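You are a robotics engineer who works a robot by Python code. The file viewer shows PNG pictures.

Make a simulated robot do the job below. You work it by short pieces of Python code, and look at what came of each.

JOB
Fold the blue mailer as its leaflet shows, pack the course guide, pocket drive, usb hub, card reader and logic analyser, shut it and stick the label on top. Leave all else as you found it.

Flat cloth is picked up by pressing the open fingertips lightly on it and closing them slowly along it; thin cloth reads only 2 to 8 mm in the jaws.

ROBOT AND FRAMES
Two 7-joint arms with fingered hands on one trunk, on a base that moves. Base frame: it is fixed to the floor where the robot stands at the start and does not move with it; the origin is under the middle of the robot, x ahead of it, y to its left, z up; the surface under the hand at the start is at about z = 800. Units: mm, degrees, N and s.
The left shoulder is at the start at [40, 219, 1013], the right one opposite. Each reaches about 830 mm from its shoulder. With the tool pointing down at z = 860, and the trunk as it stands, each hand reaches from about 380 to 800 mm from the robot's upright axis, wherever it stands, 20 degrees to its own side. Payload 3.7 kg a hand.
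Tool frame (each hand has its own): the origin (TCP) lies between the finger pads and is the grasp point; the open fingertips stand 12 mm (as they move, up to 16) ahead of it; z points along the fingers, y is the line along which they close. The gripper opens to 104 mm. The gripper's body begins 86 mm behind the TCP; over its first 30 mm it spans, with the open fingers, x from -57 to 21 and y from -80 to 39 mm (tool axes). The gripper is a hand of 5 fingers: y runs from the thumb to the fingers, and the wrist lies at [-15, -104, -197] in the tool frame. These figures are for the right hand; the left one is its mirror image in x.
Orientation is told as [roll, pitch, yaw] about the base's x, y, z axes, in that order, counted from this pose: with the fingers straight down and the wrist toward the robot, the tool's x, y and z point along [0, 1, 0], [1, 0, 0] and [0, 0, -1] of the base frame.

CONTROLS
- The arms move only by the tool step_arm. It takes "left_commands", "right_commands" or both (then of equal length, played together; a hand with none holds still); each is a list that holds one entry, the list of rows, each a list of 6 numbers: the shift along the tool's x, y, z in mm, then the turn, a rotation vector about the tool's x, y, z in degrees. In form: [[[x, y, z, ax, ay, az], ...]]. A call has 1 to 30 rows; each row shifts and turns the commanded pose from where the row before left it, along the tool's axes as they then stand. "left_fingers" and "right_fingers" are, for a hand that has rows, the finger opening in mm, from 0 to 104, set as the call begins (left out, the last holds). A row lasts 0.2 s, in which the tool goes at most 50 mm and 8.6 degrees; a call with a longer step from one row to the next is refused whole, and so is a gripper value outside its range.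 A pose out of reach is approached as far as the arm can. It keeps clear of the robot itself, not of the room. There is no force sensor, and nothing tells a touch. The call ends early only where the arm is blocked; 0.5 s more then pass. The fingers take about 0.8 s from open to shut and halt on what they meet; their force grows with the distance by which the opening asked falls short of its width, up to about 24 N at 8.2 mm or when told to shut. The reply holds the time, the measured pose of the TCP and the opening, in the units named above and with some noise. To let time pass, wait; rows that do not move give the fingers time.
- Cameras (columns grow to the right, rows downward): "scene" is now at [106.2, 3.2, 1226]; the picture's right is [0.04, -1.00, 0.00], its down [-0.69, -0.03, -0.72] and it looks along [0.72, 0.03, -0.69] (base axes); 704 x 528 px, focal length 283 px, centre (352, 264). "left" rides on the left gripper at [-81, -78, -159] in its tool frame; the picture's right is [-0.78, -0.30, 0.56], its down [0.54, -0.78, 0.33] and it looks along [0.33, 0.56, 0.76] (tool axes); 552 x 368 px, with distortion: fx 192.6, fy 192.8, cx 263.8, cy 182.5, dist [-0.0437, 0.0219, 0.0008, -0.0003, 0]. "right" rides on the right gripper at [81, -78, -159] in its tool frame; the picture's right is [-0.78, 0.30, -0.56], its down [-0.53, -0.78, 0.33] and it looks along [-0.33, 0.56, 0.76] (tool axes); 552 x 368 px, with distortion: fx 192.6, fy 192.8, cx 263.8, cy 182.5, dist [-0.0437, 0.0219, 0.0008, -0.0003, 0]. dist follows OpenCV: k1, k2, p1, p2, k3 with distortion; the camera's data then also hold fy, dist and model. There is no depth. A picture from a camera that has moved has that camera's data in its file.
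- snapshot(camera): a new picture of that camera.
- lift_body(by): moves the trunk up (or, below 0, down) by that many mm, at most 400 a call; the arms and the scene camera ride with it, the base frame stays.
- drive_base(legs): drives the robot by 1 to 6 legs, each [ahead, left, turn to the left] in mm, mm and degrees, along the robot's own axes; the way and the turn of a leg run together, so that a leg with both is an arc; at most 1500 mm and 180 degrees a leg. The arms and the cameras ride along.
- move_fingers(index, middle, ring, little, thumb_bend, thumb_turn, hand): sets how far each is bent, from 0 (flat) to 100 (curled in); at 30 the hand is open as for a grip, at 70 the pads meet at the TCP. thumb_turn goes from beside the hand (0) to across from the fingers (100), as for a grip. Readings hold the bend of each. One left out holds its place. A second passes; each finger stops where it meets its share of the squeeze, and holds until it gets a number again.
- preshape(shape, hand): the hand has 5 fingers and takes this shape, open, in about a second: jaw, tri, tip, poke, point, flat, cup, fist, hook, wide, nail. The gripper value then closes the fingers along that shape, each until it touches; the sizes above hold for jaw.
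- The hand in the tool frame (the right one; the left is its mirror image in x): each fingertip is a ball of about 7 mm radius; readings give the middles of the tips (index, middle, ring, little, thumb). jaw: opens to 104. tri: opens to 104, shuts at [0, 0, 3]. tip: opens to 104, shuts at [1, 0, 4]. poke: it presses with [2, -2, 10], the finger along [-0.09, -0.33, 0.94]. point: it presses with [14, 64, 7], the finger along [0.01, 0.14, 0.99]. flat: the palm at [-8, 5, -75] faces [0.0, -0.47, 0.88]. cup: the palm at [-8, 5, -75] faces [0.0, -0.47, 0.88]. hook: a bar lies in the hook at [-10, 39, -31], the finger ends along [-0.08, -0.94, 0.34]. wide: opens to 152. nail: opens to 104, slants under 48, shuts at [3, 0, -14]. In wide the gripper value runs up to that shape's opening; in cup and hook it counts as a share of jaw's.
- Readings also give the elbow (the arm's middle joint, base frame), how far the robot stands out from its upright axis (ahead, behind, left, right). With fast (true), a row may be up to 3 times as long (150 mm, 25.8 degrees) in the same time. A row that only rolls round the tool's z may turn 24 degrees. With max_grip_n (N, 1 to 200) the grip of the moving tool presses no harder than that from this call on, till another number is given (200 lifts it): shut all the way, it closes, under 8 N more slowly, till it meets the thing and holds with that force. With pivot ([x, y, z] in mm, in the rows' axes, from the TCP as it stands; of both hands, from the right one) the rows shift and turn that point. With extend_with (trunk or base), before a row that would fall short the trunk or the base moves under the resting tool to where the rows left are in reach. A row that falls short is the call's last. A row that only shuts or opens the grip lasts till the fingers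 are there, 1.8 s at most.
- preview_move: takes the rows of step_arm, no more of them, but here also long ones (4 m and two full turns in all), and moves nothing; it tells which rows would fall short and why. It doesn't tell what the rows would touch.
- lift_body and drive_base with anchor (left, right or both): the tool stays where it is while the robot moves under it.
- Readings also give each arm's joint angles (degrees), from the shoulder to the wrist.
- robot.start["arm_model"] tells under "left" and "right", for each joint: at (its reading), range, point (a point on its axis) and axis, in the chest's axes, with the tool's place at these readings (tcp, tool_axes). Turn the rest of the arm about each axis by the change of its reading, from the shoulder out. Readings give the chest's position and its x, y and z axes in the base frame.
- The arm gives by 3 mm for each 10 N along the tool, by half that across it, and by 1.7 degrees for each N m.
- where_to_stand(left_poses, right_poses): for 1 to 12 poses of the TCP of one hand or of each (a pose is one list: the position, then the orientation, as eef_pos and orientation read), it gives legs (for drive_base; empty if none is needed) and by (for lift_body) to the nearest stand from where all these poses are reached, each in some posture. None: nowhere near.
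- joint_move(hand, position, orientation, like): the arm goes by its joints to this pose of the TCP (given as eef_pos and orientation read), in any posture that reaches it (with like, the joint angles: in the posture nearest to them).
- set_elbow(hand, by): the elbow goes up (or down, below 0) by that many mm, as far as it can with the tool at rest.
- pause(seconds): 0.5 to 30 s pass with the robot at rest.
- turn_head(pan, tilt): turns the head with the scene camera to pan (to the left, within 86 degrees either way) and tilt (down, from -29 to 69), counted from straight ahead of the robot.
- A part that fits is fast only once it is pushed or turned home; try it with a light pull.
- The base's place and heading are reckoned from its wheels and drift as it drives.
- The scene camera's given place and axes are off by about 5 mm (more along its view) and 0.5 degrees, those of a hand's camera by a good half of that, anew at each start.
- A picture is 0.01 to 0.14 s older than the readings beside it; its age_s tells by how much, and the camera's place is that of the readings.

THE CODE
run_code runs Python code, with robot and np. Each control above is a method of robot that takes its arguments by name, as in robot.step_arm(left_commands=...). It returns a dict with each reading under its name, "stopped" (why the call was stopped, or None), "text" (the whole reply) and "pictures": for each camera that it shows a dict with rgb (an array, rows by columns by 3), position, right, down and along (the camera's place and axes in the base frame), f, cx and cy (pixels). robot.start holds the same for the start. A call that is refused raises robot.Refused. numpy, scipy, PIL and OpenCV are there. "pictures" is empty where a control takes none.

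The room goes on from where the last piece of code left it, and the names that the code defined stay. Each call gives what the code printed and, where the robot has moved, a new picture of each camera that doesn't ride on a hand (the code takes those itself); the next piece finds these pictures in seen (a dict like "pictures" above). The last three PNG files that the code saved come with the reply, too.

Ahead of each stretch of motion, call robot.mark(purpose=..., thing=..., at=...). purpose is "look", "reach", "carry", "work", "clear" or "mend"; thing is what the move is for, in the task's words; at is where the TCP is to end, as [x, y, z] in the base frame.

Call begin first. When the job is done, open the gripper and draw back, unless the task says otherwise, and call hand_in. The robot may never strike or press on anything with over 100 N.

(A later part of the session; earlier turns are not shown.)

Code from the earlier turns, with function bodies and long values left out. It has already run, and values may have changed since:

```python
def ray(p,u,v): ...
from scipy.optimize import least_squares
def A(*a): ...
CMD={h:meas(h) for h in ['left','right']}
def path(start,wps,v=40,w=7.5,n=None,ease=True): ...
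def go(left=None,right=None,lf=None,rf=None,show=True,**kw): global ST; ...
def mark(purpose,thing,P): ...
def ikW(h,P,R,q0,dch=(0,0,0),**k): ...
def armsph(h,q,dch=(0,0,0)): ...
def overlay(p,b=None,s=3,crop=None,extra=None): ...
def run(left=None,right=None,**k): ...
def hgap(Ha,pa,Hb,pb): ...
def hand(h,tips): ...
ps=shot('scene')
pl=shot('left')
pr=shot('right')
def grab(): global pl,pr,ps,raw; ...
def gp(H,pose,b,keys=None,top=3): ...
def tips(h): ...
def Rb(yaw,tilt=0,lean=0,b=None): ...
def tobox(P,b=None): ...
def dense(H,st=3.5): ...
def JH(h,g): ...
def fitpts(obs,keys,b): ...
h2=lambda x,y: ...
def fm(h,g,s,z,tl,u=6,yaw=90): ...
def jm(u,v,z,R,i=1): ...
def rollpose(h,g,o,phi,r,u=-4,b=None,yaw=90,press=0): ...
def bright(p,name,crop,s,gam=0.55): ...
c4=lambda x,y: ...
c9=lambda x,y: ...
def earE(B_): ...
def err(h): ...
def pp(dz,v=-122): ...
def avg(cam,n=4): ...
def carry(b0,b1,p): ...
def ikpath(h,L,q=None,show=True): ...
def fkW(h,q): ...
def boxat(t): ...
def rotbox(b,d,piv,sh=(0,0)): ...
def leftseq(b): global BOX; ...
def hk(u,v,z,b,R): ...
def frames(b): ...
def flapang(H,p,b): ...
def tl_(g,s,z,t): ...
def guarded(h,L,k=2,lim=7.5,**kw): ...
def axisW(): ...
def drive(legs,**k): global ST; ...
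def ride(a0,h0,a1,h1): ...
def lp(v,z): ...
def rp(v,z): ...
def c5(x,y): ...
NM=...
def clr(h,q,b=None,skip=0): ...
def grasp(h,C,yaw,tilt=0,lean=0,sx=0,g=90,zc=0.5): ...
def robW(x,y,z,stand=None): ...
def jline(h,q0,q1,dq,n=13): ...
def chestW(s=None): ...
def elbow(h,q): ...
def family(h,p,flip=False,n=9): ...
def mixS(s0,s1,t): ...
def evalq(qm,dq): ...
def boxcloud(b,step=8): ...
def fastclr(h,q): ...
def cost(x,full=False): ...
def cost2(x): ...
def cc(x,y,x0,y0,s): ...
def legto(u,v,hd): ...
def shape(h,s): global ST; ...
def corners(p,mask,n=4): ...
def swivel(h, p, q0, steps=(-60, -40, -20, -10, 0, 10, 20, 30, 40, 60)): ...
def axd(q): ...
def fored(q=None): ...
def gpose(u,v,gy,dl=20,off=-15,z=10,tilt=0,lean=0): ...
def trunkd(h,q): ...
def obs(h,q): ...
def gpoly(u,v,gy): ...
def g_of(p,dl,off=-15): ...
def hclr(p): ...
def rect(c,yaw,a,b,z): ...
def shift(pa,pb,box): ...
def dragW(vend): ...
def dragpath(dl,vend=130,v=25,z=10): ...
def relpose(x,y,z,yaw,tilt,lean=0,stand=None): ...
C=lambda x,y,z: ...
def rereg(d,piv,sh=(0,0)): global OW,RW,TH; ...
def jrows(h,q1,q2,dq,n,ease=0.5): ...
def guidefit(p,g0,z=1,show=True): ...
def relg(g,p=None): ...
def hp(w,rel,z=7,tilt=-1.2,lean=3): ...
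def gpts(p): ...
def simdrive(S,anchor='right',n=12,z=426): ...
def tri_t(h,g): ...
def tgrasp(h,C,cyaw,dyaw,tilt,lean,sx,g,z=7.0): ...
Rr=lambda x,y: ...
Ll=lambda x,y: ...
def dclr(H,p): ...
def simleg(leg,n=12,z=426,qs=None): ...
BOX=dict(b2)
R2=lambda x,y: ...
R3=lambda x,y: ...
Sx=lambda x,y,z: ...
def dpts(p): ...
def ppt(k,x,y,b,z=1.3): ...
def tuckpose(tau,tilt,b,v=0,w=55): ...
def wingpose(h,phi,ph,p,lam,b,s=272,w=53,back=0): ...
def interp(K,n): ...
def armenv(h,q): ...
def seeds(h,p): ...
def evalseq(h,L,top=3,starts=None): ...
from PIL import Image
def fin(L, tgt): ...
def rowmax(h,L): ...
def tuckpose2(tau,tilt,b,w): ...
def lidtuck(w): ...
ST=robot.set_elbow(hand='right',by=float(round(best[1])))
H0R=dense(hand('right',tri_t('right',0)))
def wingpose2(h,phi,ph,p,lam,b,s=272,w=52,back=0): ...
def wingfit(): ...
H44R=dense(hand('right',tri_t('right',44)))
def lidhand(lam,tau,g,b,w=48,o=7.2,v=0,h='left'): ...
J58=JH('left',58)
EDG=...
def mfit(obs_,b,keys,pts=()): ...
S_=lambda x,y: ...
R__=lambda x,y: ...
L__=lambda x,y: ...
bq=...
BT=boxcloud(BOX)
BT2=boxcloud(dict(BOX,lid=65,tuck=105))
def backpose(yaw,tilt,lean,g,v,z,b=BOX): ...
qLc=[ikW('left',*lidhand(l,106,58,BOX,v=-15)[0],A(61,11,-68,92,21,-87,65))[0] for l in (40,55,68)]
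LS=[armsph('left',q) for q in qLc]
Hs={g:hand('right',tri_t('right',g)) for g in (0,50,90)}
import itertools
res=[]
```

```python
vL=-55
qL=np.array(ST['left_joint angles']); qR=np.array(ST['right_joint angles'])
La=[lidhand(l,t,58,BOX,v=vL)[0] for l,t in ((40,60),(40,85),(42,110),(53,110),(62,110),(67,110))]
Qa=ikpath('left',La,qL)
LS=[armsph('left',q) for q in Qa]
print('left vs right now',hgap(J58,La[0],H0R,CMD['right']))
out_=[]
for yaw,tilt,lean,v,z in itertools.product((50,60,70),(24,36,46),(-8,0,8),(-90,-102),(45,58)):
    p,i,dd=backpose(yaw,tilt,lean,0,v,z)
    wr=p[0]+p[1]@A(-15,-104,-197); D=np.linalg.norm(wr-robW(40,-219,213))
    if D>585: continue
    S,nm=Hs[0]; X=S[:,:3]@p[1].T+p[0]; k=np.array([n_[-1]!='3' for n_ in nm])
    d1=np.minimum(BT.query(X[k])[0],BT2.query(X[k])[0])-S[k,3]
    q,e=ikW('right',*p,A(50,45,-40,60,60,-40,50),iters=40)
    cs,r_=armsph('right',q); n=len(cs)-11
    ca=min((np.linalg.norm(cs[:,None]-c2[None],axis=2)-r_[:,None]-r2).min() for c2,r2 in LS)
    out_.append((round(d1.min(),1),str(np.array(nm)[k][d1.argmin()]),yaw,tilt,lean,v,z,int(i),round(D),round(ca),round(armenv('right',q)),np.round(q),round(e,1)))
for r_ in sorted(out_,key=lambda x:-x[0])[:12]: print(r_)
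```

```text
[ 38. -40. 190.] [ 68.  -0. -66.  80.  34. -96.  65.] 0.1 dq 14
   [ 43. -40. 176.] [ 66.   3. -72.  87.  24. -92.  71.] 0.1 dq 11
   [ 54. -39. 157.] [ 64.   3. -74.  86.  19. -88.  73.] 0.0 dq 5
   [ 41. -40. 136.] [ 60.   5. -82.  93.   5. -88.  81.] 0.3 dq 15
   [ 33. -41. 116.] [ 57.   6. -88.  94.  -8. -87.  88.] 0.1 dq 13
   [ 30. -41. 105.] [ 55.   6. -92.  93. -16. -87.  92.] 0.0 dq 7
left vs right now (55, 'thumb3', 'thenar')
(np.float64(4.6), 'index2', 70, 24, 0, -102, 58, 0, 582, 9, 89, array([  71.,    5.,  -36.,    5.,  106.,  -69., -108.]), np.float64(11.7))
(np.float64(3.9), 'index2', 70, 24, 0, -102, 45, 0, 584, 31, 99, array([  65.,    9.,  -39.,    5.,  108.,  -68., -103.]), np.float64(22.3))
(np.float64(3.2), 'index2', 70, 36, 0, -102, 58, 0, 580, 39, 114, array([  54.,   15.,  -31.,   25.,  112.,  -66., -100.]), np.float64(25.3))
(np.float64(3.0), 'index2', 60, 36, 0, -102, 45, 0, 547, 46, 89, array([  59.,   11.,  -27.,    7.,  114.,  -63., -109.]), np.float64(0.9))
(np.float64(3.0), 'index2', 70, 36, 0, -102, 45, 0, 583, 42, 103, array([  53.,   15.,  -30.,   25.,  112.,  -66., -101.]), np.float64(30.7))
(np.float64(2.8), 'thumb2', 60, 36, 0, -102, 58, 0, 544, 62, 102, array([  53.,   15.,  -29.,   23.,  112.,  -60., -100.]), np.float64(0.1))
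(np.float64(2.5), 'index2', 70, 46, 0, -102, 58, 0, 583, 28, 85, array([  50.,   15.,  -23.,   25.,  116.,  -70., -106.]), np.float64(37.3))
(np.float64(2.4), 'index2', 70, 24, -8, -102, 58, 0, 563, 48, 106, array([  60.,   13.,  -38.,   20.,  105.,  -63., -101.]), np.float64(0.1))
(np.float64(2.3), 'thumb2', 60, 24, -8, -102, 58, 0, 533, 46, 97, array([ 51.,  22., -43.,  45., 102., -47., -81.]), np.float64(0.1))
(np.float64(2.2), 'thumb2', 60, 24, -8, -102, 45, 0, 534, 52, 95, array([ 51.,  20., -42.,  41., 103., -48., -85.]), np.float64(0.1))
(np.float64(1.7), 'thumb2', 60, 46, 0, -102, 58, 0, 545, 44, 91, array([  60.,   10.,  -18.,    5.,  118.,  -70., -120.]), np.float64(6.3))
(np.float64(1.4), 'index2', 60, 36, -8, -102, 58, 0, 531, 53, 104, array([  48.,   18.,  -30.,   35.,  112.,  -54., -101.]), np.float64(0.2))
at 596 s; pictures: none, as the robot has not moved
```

```python
vL=-8
lam0=BOX['lid']
SQ=[(lam0,60,86,53),(lam0+1,76,76,51),(lam0+3,93,65,49),(lam0+6,112,52,47)]
for lam,tau,g,w in SQ+[(56,112,52,47),(61,112,52,47),(66,112,52,47),(68,112,52,47)]:
    p,bb,d,tl=lidhand(lam,tau,g,BOX,w=w,v=vL); J=JH('left',g); keep=[i for i,n_ in enumerate(J[1]) if n_[-1]!='3']
    print(round(lam),tau,g,np.round(p[0]),'d',round(d),'tilt',round(tl),gp((J[0][keep],[J[1][i] for i in keep]),p,bb,top=1),gp(J,p,bb,['F'],1),'tip',np.round(tobox(ppt('tuck',391,0,bb,0))),np.round(ikW('left',*p,qL)[0]))
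print(np.round(tobox(ppt('F',-159,30,BOX,2.6))))
```

```text
40 60 86 [ 43.   7. 179.] d 53 tilt -16 [(15.0, 'lid', 'index2', (271, -14, -23))] [(105.4, 'F', 'thumb3', (-273, -8, 6))] tip [-101.    0.  179.] [ 69.   4. -62.  75.  43. -97.  57.]
41 76 76 [ 43.   7. 171.] d 50 tilt -7 [(15.2, 'lid', 'index2', (274, -14, -24))] [(89.0, 'F', 'thumb3', (-257, -8, 8))] tip [-96.  -0. 157.] [ 66.   7. -65.  85.  35. -94.  63.]
43 93 65 [ 43.   7. 162.] d 48 tilt 4 [(15.0, 'lid', 'index2', (277, -14, -24))] [(72.1, 'F', 'thumb3', (-239, -8, 13))] tip [-85.  -0. 135.] [ 63.  10. -70.  93.  24. -91.  69.]
46 112 52 [ 44.   7. 153.] d 46 tilt 17 [(14.7, 'lid', 'index2', (280, -14, -23))] [(57.7, 'F', 'thumb3', (-222, -8, 22))] tip [-67.   0. 115.] [ 60.  13. -76.  99.   9. -88.  76.]
56 112 52 [ 32.   6. 131.] d 46 tilt 27 [(14.7, 'lid', 'index2', (280, -14, -23))] [(29.7, 'F', 'thumb3', (-196, -8, 12))] tip [-72.   0.  88.] [ 55.  14. -83. 102.  -7. -87.  84.]
61 112 52 [ 28.   6. 120.] d 46 tilt 32 [(14.7, 'lid', 'index2', (280, -14, -23))] [(16.0, 'F', 'thumb3', (-183, -8, 9))] tip [-72.   0.  75.] [ 53.  14. -86. 102. -15. -86.  87.]
66 112 52 [ 25.   6. 109.] d 46 tilt 37 [(14.7, 'lid', 'index2', (280, -14, -23))] [(2.9, 'F', 'thumb3', (-171, -8, 5))] tip [-71.  -0.  62.] [ 50.  14. -89. 100. -24. -86.  91.]
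68 112 52 [ 24.   6. 104.] d 46 tilt 39 [(12.5, 'F', 'thumb2', (-175, -10, -17))] [(-2.3, 'F', 'thumb3', (-165, -8, 4))] tip [-71.   0.  57.] [ 50.  14. -90.  99. -27. -86.  93.]
[-84.  30.  76.]
at 596 s; pictures: none, as the robot has not moved
```

```python
p0=lidhand(lam0+.3,61,86,BOX,w=53,v=vL)[0]
mark('reach','mailer lid and tuck',p0[0])
shape('left','jaw')
LL=path(CMD['left'],[(p0[0]+A(2,0,14),p0[1],20),p0+(10,)],w=6)
run(left=LL,lf=86,max_grip_n=20)
grab()
Image.fromarray(overlay(ps,BOX,5,(250,290,450,430))).save('o.png')
Image.fromarray(overlay(pl,BOX,2)).save('l.png'); Image.fromarray(overlay(pr,BOX,2)).save('r.png')
for k in ('lid','tuck'):
    R_,t_=frames(BOX)[k]; print(k,np.round((tips('left')-t_)@R_,1).tolist())
```

```text
left P [ 43.    4.4 179. ] err [-0.1 -2.6  1. ] rot err [ 0.2 -0.1  0. ] gap 86.1 jaw elbow [-171.  246.  320.] q [68.9, 4.4, -63.0, 76.4, 43.2, -97.1, 58.2]
    tips(tool) [[-6.2, 50.1, 4.0], [11.2, 50.9, 4.4], [28.4, 50.2, -0.2], [42.8, 50.9, -16.0], [-0.4, -50.7, 3.6]]
    index [ 90.4   1.5 161.6] middle [ 89.9  18.9 161. ] thumb [ -6.7   0.6 189.3]
right P [  53.3 -102.1  120.7] err [-0.2 -0.5 -0.9] rot err [-0.  -0.  -0.2] gap 0.2 tri elbow [-355. -308.  130.] q [11.8, 20.2, -45.7, 104.3, -53.4, -68.9, 159.7]
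    tips(tool) [[9.4, 6.4, 3.6], [-8.8, 5.1, 4.2], [-25.3, -4.3, -66.0], [-37.2, -4.9, -71.4], [-0.5, -8.2, 3.3]]
    index [  61.  -105.7  129. ] middle [  57.2 -105.9  111.2] thumb [ 52.9 -93.3 119.5]
t 600.2 stopped None chest [-491.5   -2.4  424.9]
lid [[267.2, -16.8, -7.4], [266.3, 0.6, -7.5], [269.4, 17.8, -11.2], [277.1, 32.2, -25.0], [353.6, -11.0, 44.6]]
tuck [[285.6, -16.8, 42.1], [285.1, 0.6, 42.8], [283.5, 17.8, 38.4], [275.4, 32.2, 24.7], [374.1, -11.0, -6.3]]
at 600 s; pictures: scene, o.png, l.png, r.png
```

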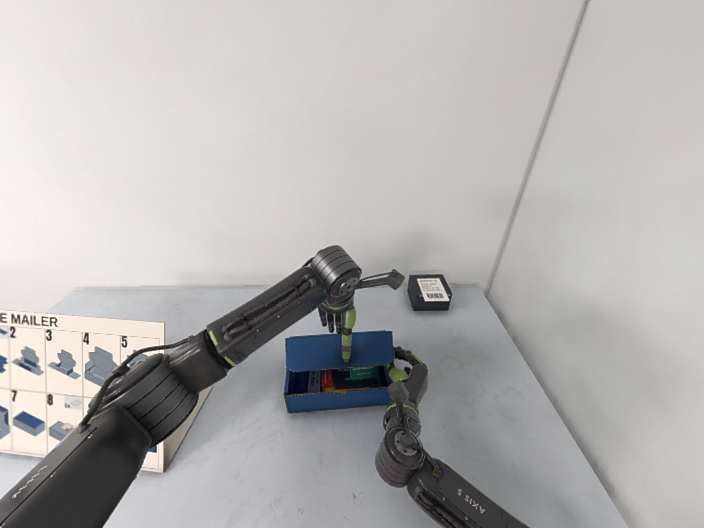

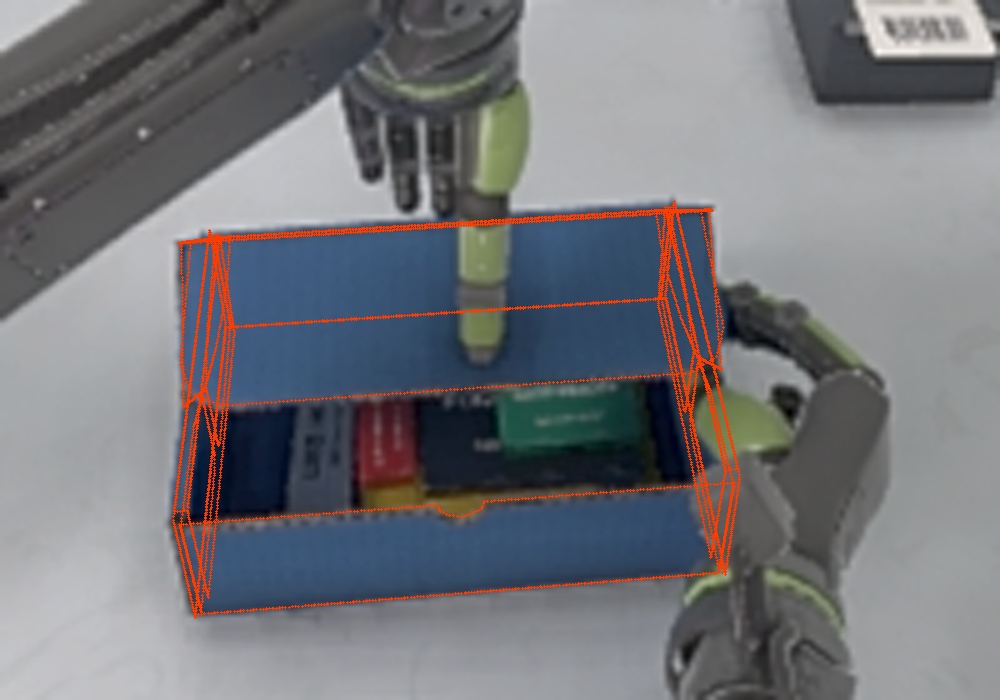

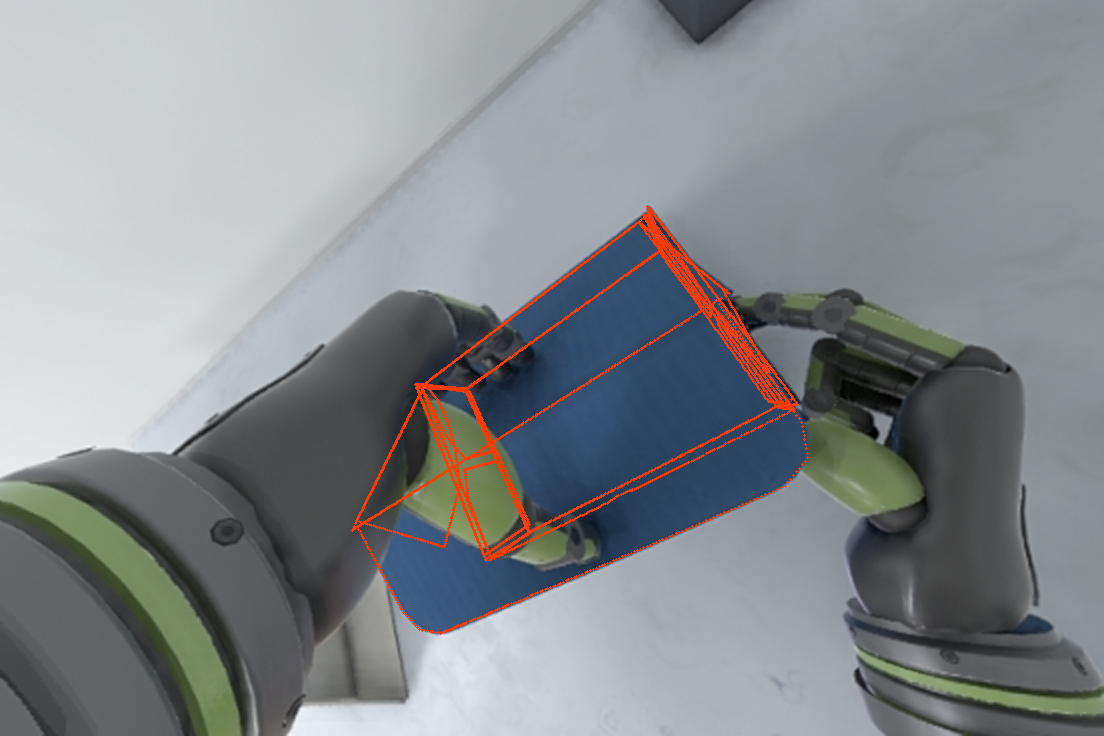

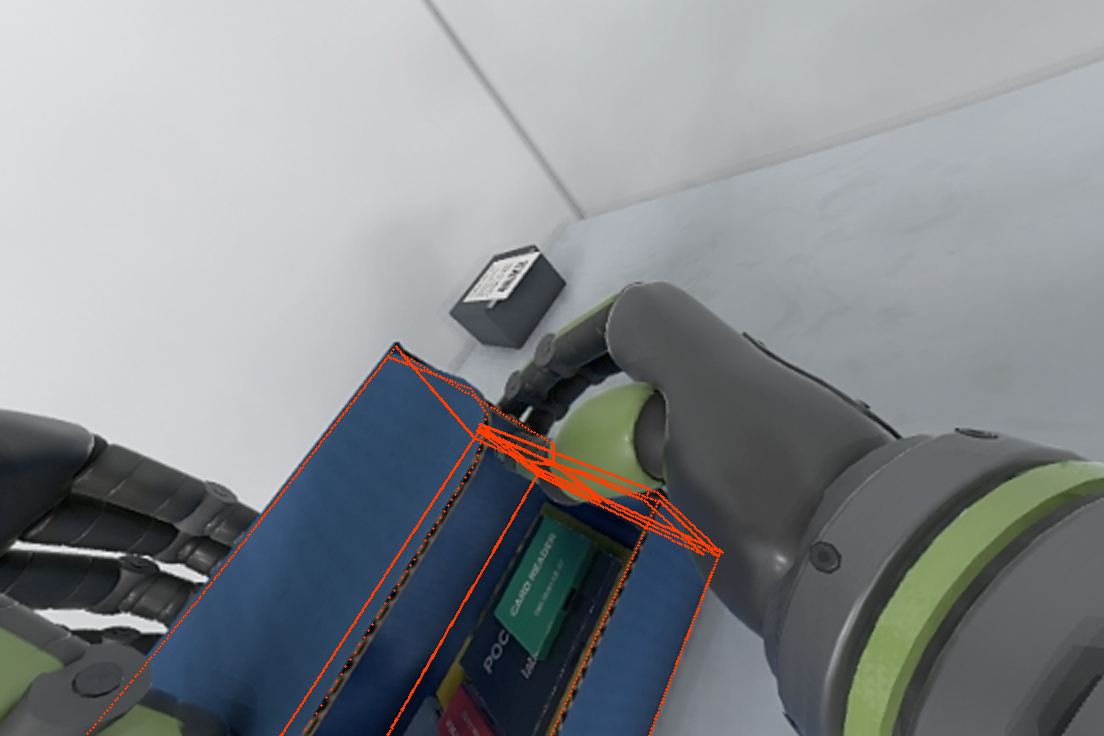

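```python
Pc,Rc_=CMD['right']
relR=[(Pc+A(-6,-3,3),Rc_,14),(Pc+A(-46,-15,8),Rc_,22),(Pc+A(-66,-62,12),Rc_,26)]
LR=path(CMD['right'],relR)
for p in LR: print(np.round(p[0]),gp(H44R,p,BOX,top=1))
print(gp(H44R,LR[-1],dict(BOX,lid=52,tuck=90),top=1),hgap(H44R,LR[-1],J58,lidhand(66,112,52,BOX,w=47,v=vL)[0]))
mark('clear','mailer wing',LR[-1][0])
run(right=[CMD['right']]+LR,rf=44)
grab()
Image.fromarray(overlay(ps,BOX,5,(250,290,450,430))).save('o.png')
Image.fromarray(overlay(pl,BOX,2)).save('l.png'); Image.fromarray(overlay(pr,BOX,2)).save('r.png')
```

```text
[  49. -104.  124.] [(14.0, 'oR', 'little2', (-90, -224, -8))]
[  31. -109.  127.] [(14.6, 'wR', 'thumb3', (292, -182, 25))]
[  11. -114.  129.] [(20.8, 'wR', 'thumb3', (307, -196, 21))]
[  -1. -127.  131.] [(27.6, 'wR', 'thumb3', (317, -205, 10))]
[ -10. -150.  133.] [(39.5, 'wR', 'thumb3', (326, -212, -12))]
[ -12. -164.  134.] [(48.4, 'wR', 'thumb3', (329, -215, -25))]
[(36.8, 'tuck', 'thumb3', (381, -146, -25))] (24, 'wrist', 'cam')
left P [ 43.5   4.7 179. ] err [ 0.5 -2.4  1. ] rot err [0.1 0.  0.1] gap 88.8 jaw elbow [-171.  246.  320.] q [68.9, 4.4, -63.0, 76.2, 43.3, -96.9, 58.1]
    tips(tool) [[-6.2, 50.2, 3.8], [11.2, 50.9, 4.4], [28.4, 50.2, -0.2], [42.8, 50.9, -16.0], [-0.4, -51.4, 3.9]]
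    index [ 91.1   1.9 161.7] middle [ 90.4  19.2 160.9] thumb [ -6.9   0.7 189.2]
right P [ -13.5 -163.4  133.3] err [-1.   0.1 -0.3] rot err [0.1 0.1 0.1] gap 43.6 tri elbow [-411. -376.  152.] q [-0.5, 32.9, -42.3, 120.5, -53.3, -70.2, 161.7]
    tips(tool) [[7.3, 27.6, 4.2], [-9.3, 28.4, 3.9], [-24.8, -6.4, -54.2], [-37.3, -7.3, -62.2], [-0.4, -30.1, 2.8]]
    index [   2.8 -186.5  139.4] middle [  -0.7 -188.8  123.3] thumb [ -23.  -134.8  132.3]
t 603.2 stopped None chest [-491.7   -2.9  425.3]
at 603 s; pictures: scene, o.png, l.png, r.png
```

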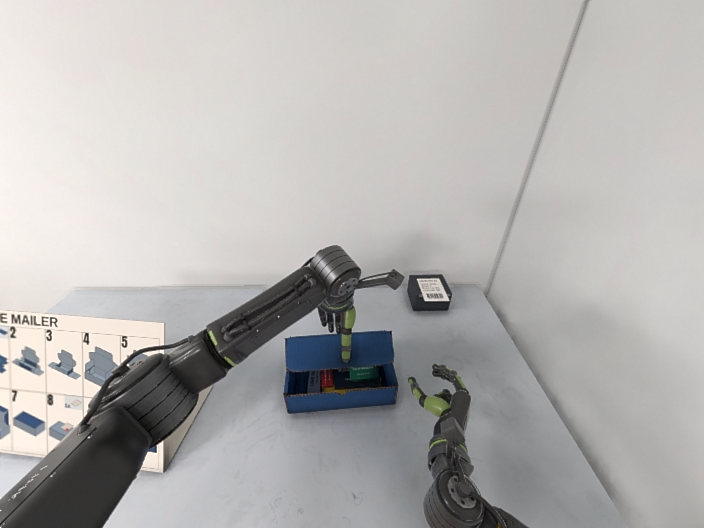

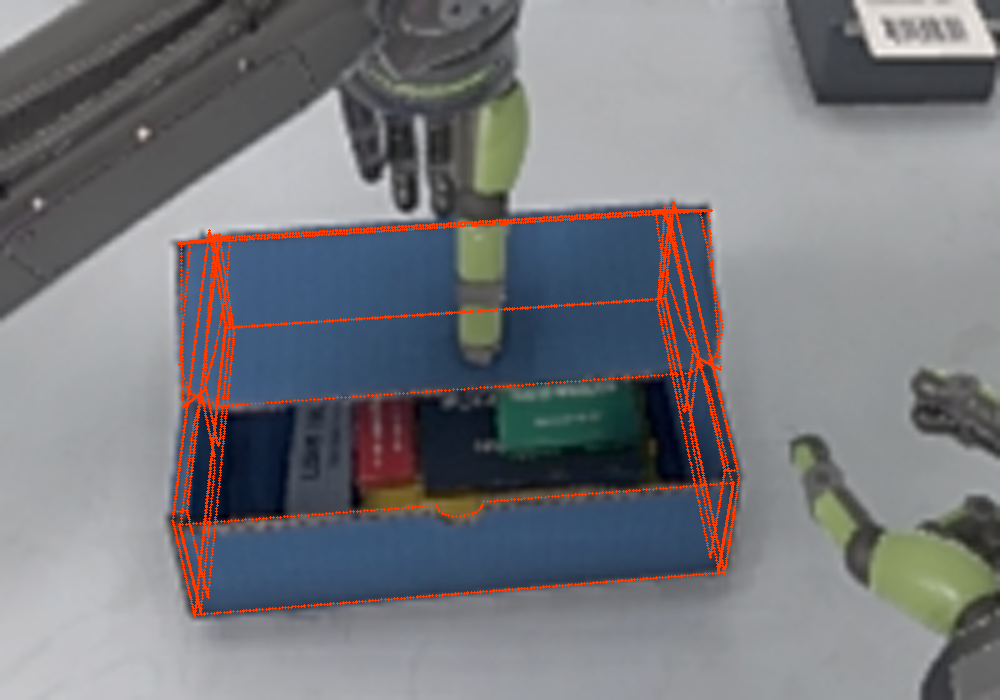

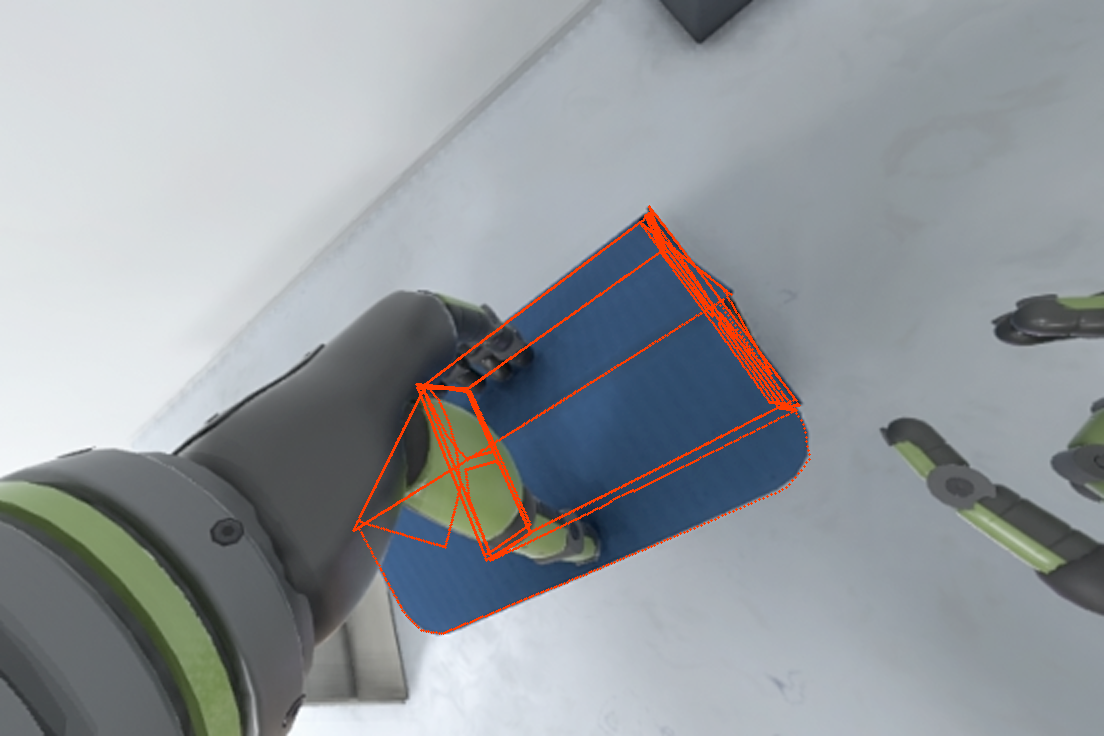

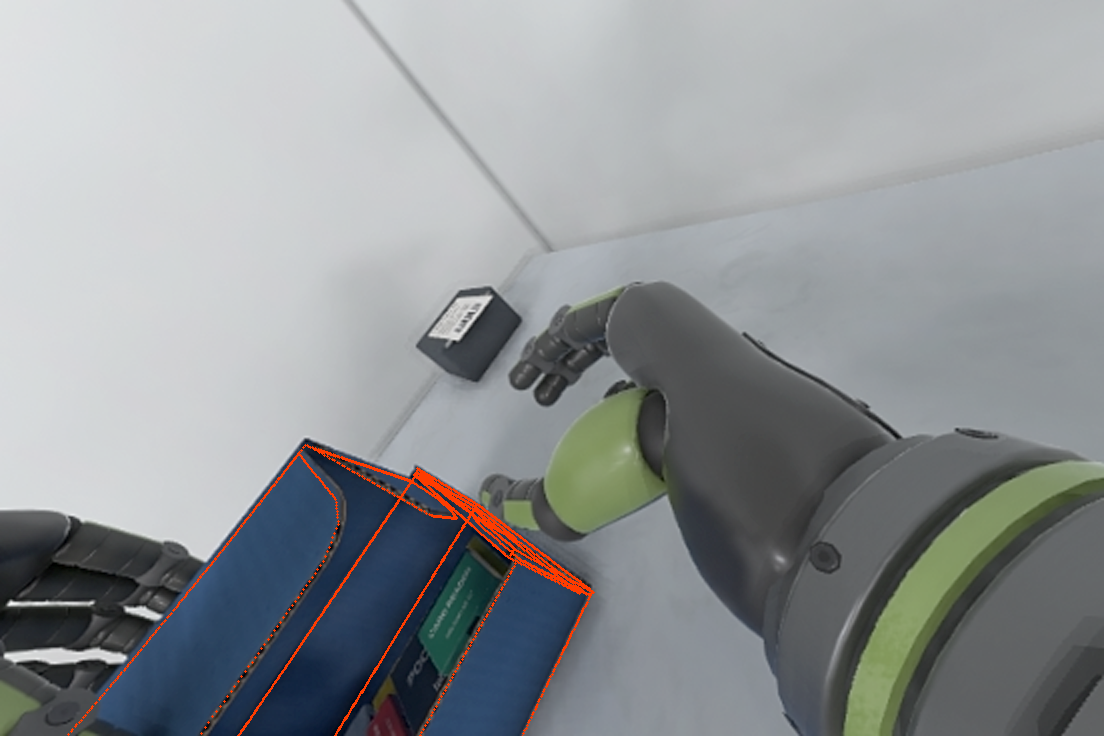

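```python
mark('work','mailer tuck flap',lidhand(*SQ[-1][:3],BOX,w=47,v=vL)[0][0])
Pc,Rc_=CMD['right']
for i,(lam,tau,g,w) in enumerate(SQ[1:]):
    p=lidhand(lam,tau,g,BOX,w=w,v=vL)[0]
    go(left=path(CMD['left'],[p],n=2,ease=False),right=path(CMD['right'],[(Pc+A(3,-9,0)*(i+1),Rc_)],n=2,ease=False),lf=g,max_grip_n=20,show=(i==2))
    print(np.round(err('left'),1),ST['left_opening'] if 'left_opening' in ST else '')
grab()
bq=dict(BOX,lid=SQ[-1][0],tuck=104)
Image.fromarray(overlay(ps,bq,5,(250,290,450,430))).save('o.png')
Image.fromarray(overlay(pl,bq,3,(170,100,520,368))).save('l.png'); Image.fromarray(overlay(pr,bq,4,(30,190,310,368))).save('r.png')
```

```text
[-0.7 -2.  -0.7] 
[-1.1 -2.8  2.3] 
left P [ 42.2   5.5 153.3] err [-1.5 -1.5  0.7] rot err [ 0.1  0.  -0.1] gap 59.9 jaw elbow [-198.  291.  270.] q [59.9, 12.6, -76.7, 99.3, 8.8, -88.0, 76.5]
    tips(tool) [[-5.8, 35.7, 3.6], [11.4, 37.5, 4.0], [27.0, 35.7, -0.2], [43.2, 33.9, -12.3], [-0.4, -37.0, 3.9]]
    index [ 77.7   2.1 160.2] middle [ 78.4  19.4 160.3] thumb [  8.    2.9 138.9]
right P [  -4.9 -190.1  134.6] err [-1.4  0.5  1. ] rot err [0.1 0.1 0.1] gap 43.6 tri elbow [-438. -371.  147.] q [-6.4, 30.5, -31.2, 120.4, -51.8, -61.2, 157.7]
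    tips(tool) [[7.3, 27.6, 4.2], [-9.3, 28.4, 3.9], [-24.8, -6.4, -54.2], [-37.3, -7.3, -62.2], [-0.4, -30.1, 2.8]]
    index [  11.3 -213.1  140.7] middle [   7.9 -215.4  124.6] thumb [ -14.4 -161.4  133.6]
t 606.8 stopped None chest [-493.2   -3.5  425.1]
[-1.5 -1.5  0.7]
at 607 s; pictures: scene, o.png, l.png, r.png
```

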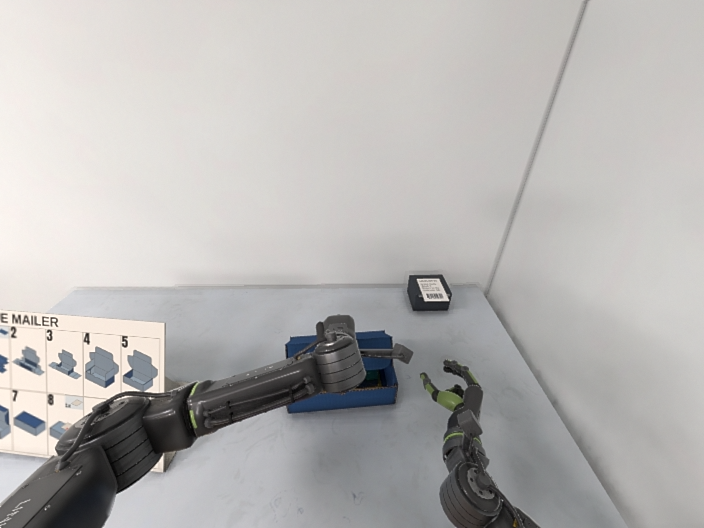

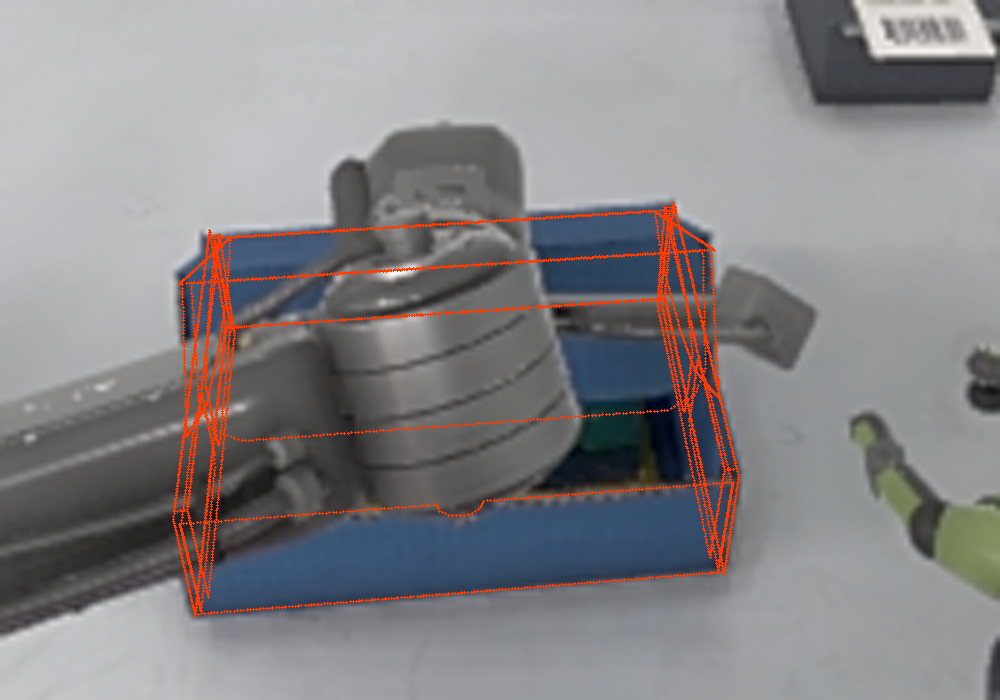

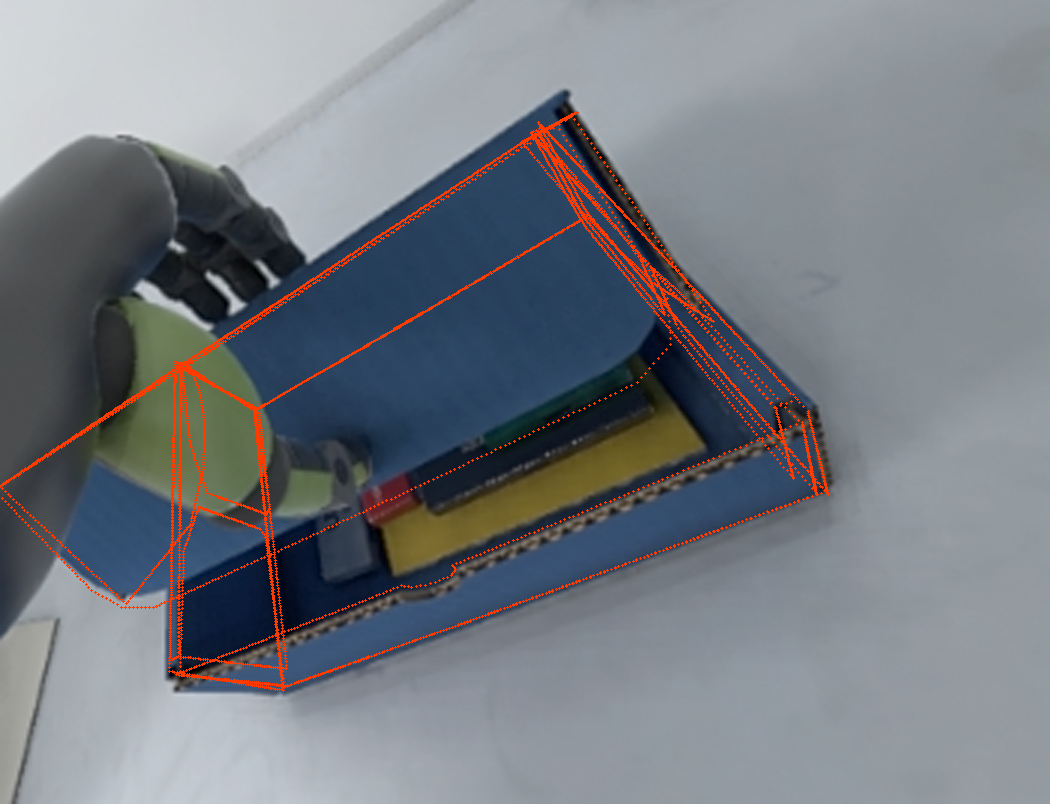

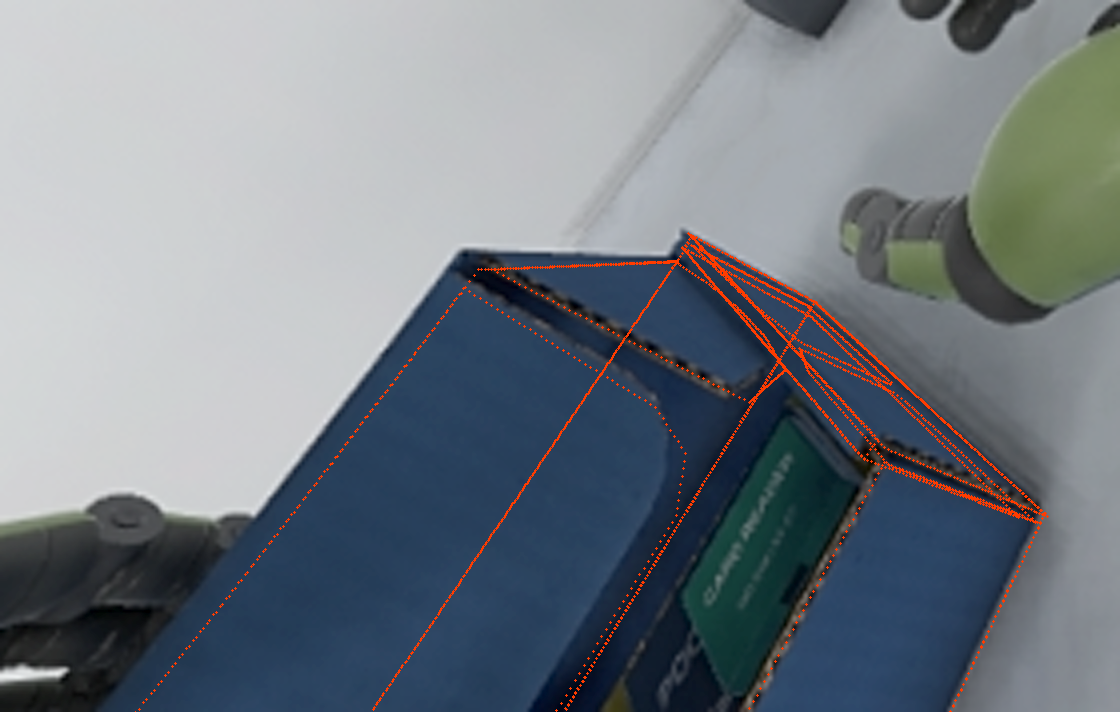

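```python
R4=lambda x,y:cc(x,y,30,190,4)
EDG['tipo']=('tuck',(391,-92,0),(391,92,0))
bq=mfit([(ps,'tipo',S_(600,403)),(ps,'Ftop',S_(640,492)),(ps,'Fbot',S_(220,613)),(ps,'Fbot',S_(640,582)),
  (pr,'tipo',R4(640,535)),(pr,'tipo',R4(540,695)),(pr,'crease',R4(350,393)),(pr,'crease',R4(150,650)),(pr,'Ftop',R4(850,515)),(pr,'Ftop',R4(760,695)),
  (pl,'tipo',L__(600,378)),(pl,'tipo',L__(420,469)),(pl,'tipo',L__(200,571)),(pl,'crease',L__(450,168)),(pl,'crease',L__(320,256)),(pl,'Ftop',L__(700,476)),(pl,'Ftop',L__(300,638))],
  dict(BOX,lid=43.5,tuck=107),['u','v','yaw','B','lid','tuck','F'],
  [(ps,('lid',319.5,114,0),S_(177,271)),(ps,('lid',319.5,-114,0),S_(712,235)),(pr,('lid',319.5,-114,0),R4(463,250)),(pl,('lid',319.5,-114,0),L__(568,91)),(pl,('F',-148.5,0,1.3),L__(430,592))])
for k in ('lid','tuck'):
    R_,t_=frames(bq)[k]; print(k,np.round((tips('left')-t_)@R_,1).tolist())
for l in (56,58,60,62,64,66): print(l,np.round(tobox(ppt('tuck',391,0,dict(bq,lid=l),0),bq),1))
print(np.round(tobox(ppt('F',-159,30,bq,2.6),bq),1))
Image.fromarray(overlay(pl,bq,3,(170,100,520,368))).save('l.png'); Image.fromarray(overlay(pr,bq,4,(30,190,310,368))).save('r.png')
```

```text
{'u': 78.6, 'v': 18.3, 'yaw': 4.0, 'B': 94.2, 'lid': 42.9, 'tuck': 108.3, 'F': 86.3} [ 0.1  0.6  0.9 -0.5  0.1  0.3  0.6 -0.   2.7  0.9  0.3 -0.5  0.1 -0.3 -0.5 -1.  -1.6 -0.1 -0.1  0.1  0.4 -2.2 -0.1 -1.7 -0.4  2.9  2.9]
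lid [[273.9, -16.1, -6.4], [272.5, 1.1, -7.7], [277.1, 16.7, -8.5], [288.3, 32.9, -13.0], [310.3, -10.4, 56.5]]
tuck [[326.5, -16.1, 47.0], [325.6, 1.1, 48.7], [323.5, 16.7, 44.7], [315.7, 32.9, 35.4], [374.8, -10.4, -7.3]]
56 [-77.7   0.   86.5]
58 [-78.    0.   81.1]
60 [-78.    0.   75.7]
62 [-77.9   0.   70.3]
64 [-77.6  -0.   64.9]
66 [-77.    0.   59.6]
[-85.7  30.   76.2]
at 607 s; pictures: l.png, r.png
```

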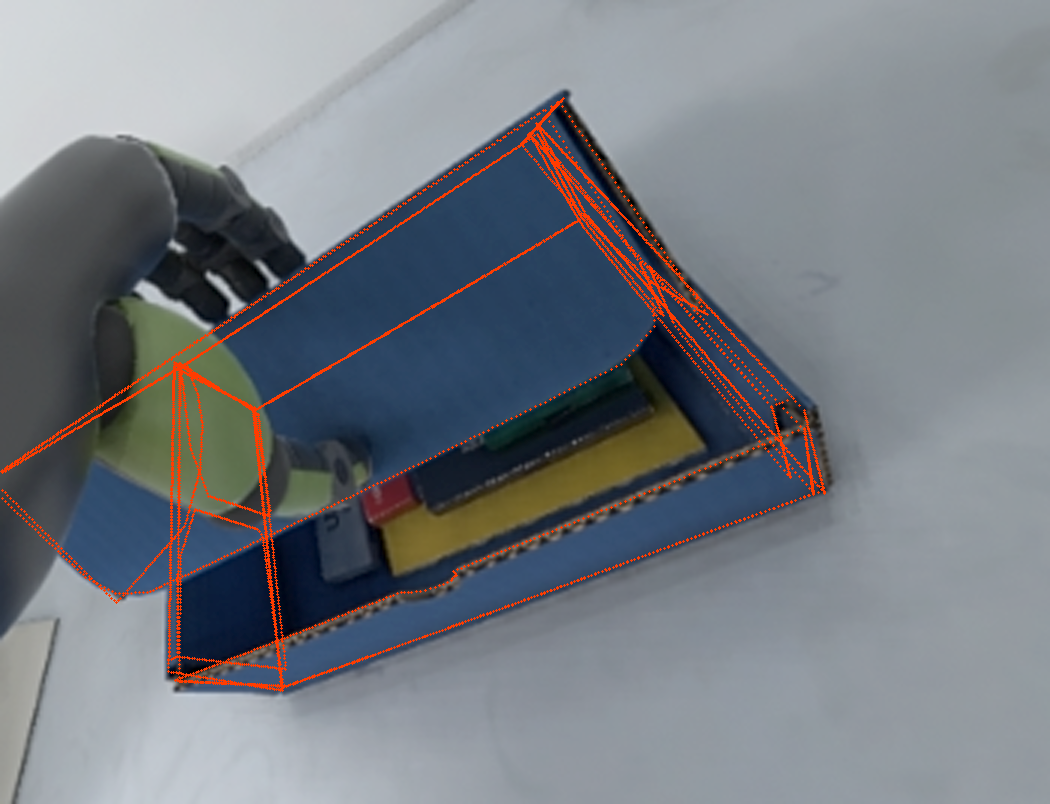

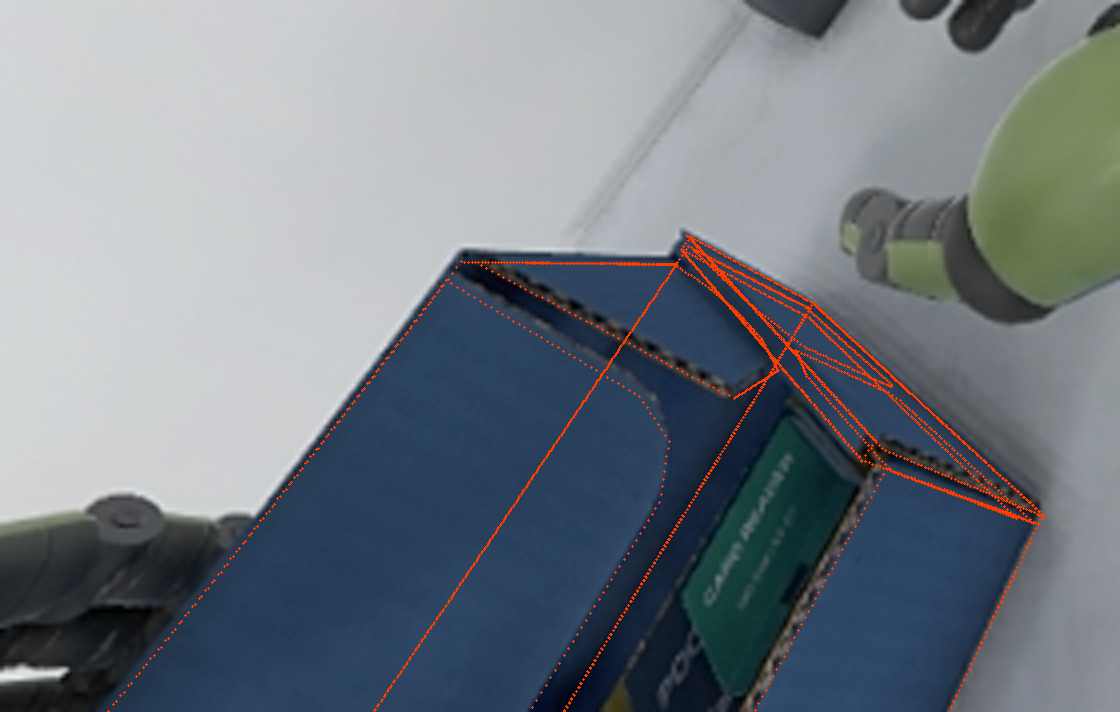

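```python
BOX.update(bq); Pc,Rc_=CMD['left']; lamc=BOX['lid']
def swingL(lam,pose=(Pc,Rc_),b=dict(BOX)):
    R0_,t0_=frames(b)['lid']; R1_,t1_=frames(dict(b,lid=lam))['lid']; Q=R1_@R0_.T
    return (Q@(pose[0]-t0_)+t1_,Q@pose[1])
TL=np.array(ST['left_fingertips']); HLn=dense(hand('left',TL))
for l in (56,60,62,64): print(l,np.round(swingL(l)[0]),gp(HLn,swingL(l),dict(BOX,lid=l),['F'],1),hgap(HLn,swingL(l),H44R,CMD['right']))
mark('work','mailer lid',swingL(57)[0])
run(left=[swingL(l) for l in (45,48.5,52,55,57)])
grab(); bq=dict(BOX,lid=56.5)
Image.fromarray(overlay(pl,bq,3,(170,100,520,368))).save('l.png'); Image.fromarray(overlay(pr,bq,4,(30,190,310,368))).save('r.png')
```

```text
56 [ 30.   6. 125.] [(19.1, 'F', 'thumb3', (-186, -9, 10))] (47, 'cam', 'cam')
60 [ 27.   6. 116.] [(8.2, 'F', 'thumb3', (-175, -9, 8))] (50, 'cam', 'cam')
62 [ 25.   6. 112.] [(3.0, 'F', 'thumb3', (-169, -9, 7))] (45, 'cam', 'wrist')
64 [ 24.   6. 107.] [(-2.0, 'F', 'thumb3', (-166, -9, 4))] (39, 'cam', 'wrist')
left P [ 29.9   3.4 123.6] err [ 1.2 -2.6  0.6] rot err [-0.1 -0.1 -0.2] gap 54.2 jaw elbow [-219.  297.  244.] q [54.4, 14.2, -86.7, 102.1, -12.8, -86.9, 87.3]
    tips(tool) [[-5.8, 35.1, 3.7], [11.3, 34.7, 4.3], [27.5, 32.7, 0.4], [42.9, 31.3, -11.9], [-0.5, -35.2, 3.3]]
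    index [ 62.2  -0.3 138.5] middle [ 61.1  16.8 137.8] thumb [  1.5   1.  102.6]
right P [  -4.7 -190.1  134.7] err [-1.2  0.5  1.1] rot err [0.1 0.1 0.1] gap 43.6 tri elbow [-443. -370.  145.] q [-6.4, 30.6, -31.2, 120.6, -51.7, -61.3, 157.6]
    tips(tool) [[7.3, 27.6, 4.2], [-9.3, 28.4, 3.9], [-24.8, -6.4, -54.2], [-37.3, -7.3, -62.2], [-0.4, -30.1, 2.8]]
    index [  11.5 -213.1  140.8] middle [   8.1 -215.5  124.7] thumb [ -14.2 -161.4  133.7]
t 608.5 stopped None chest [-491.9   -3.3  424.2]
at 609 s; pictures: scene, l.png, r.png
```

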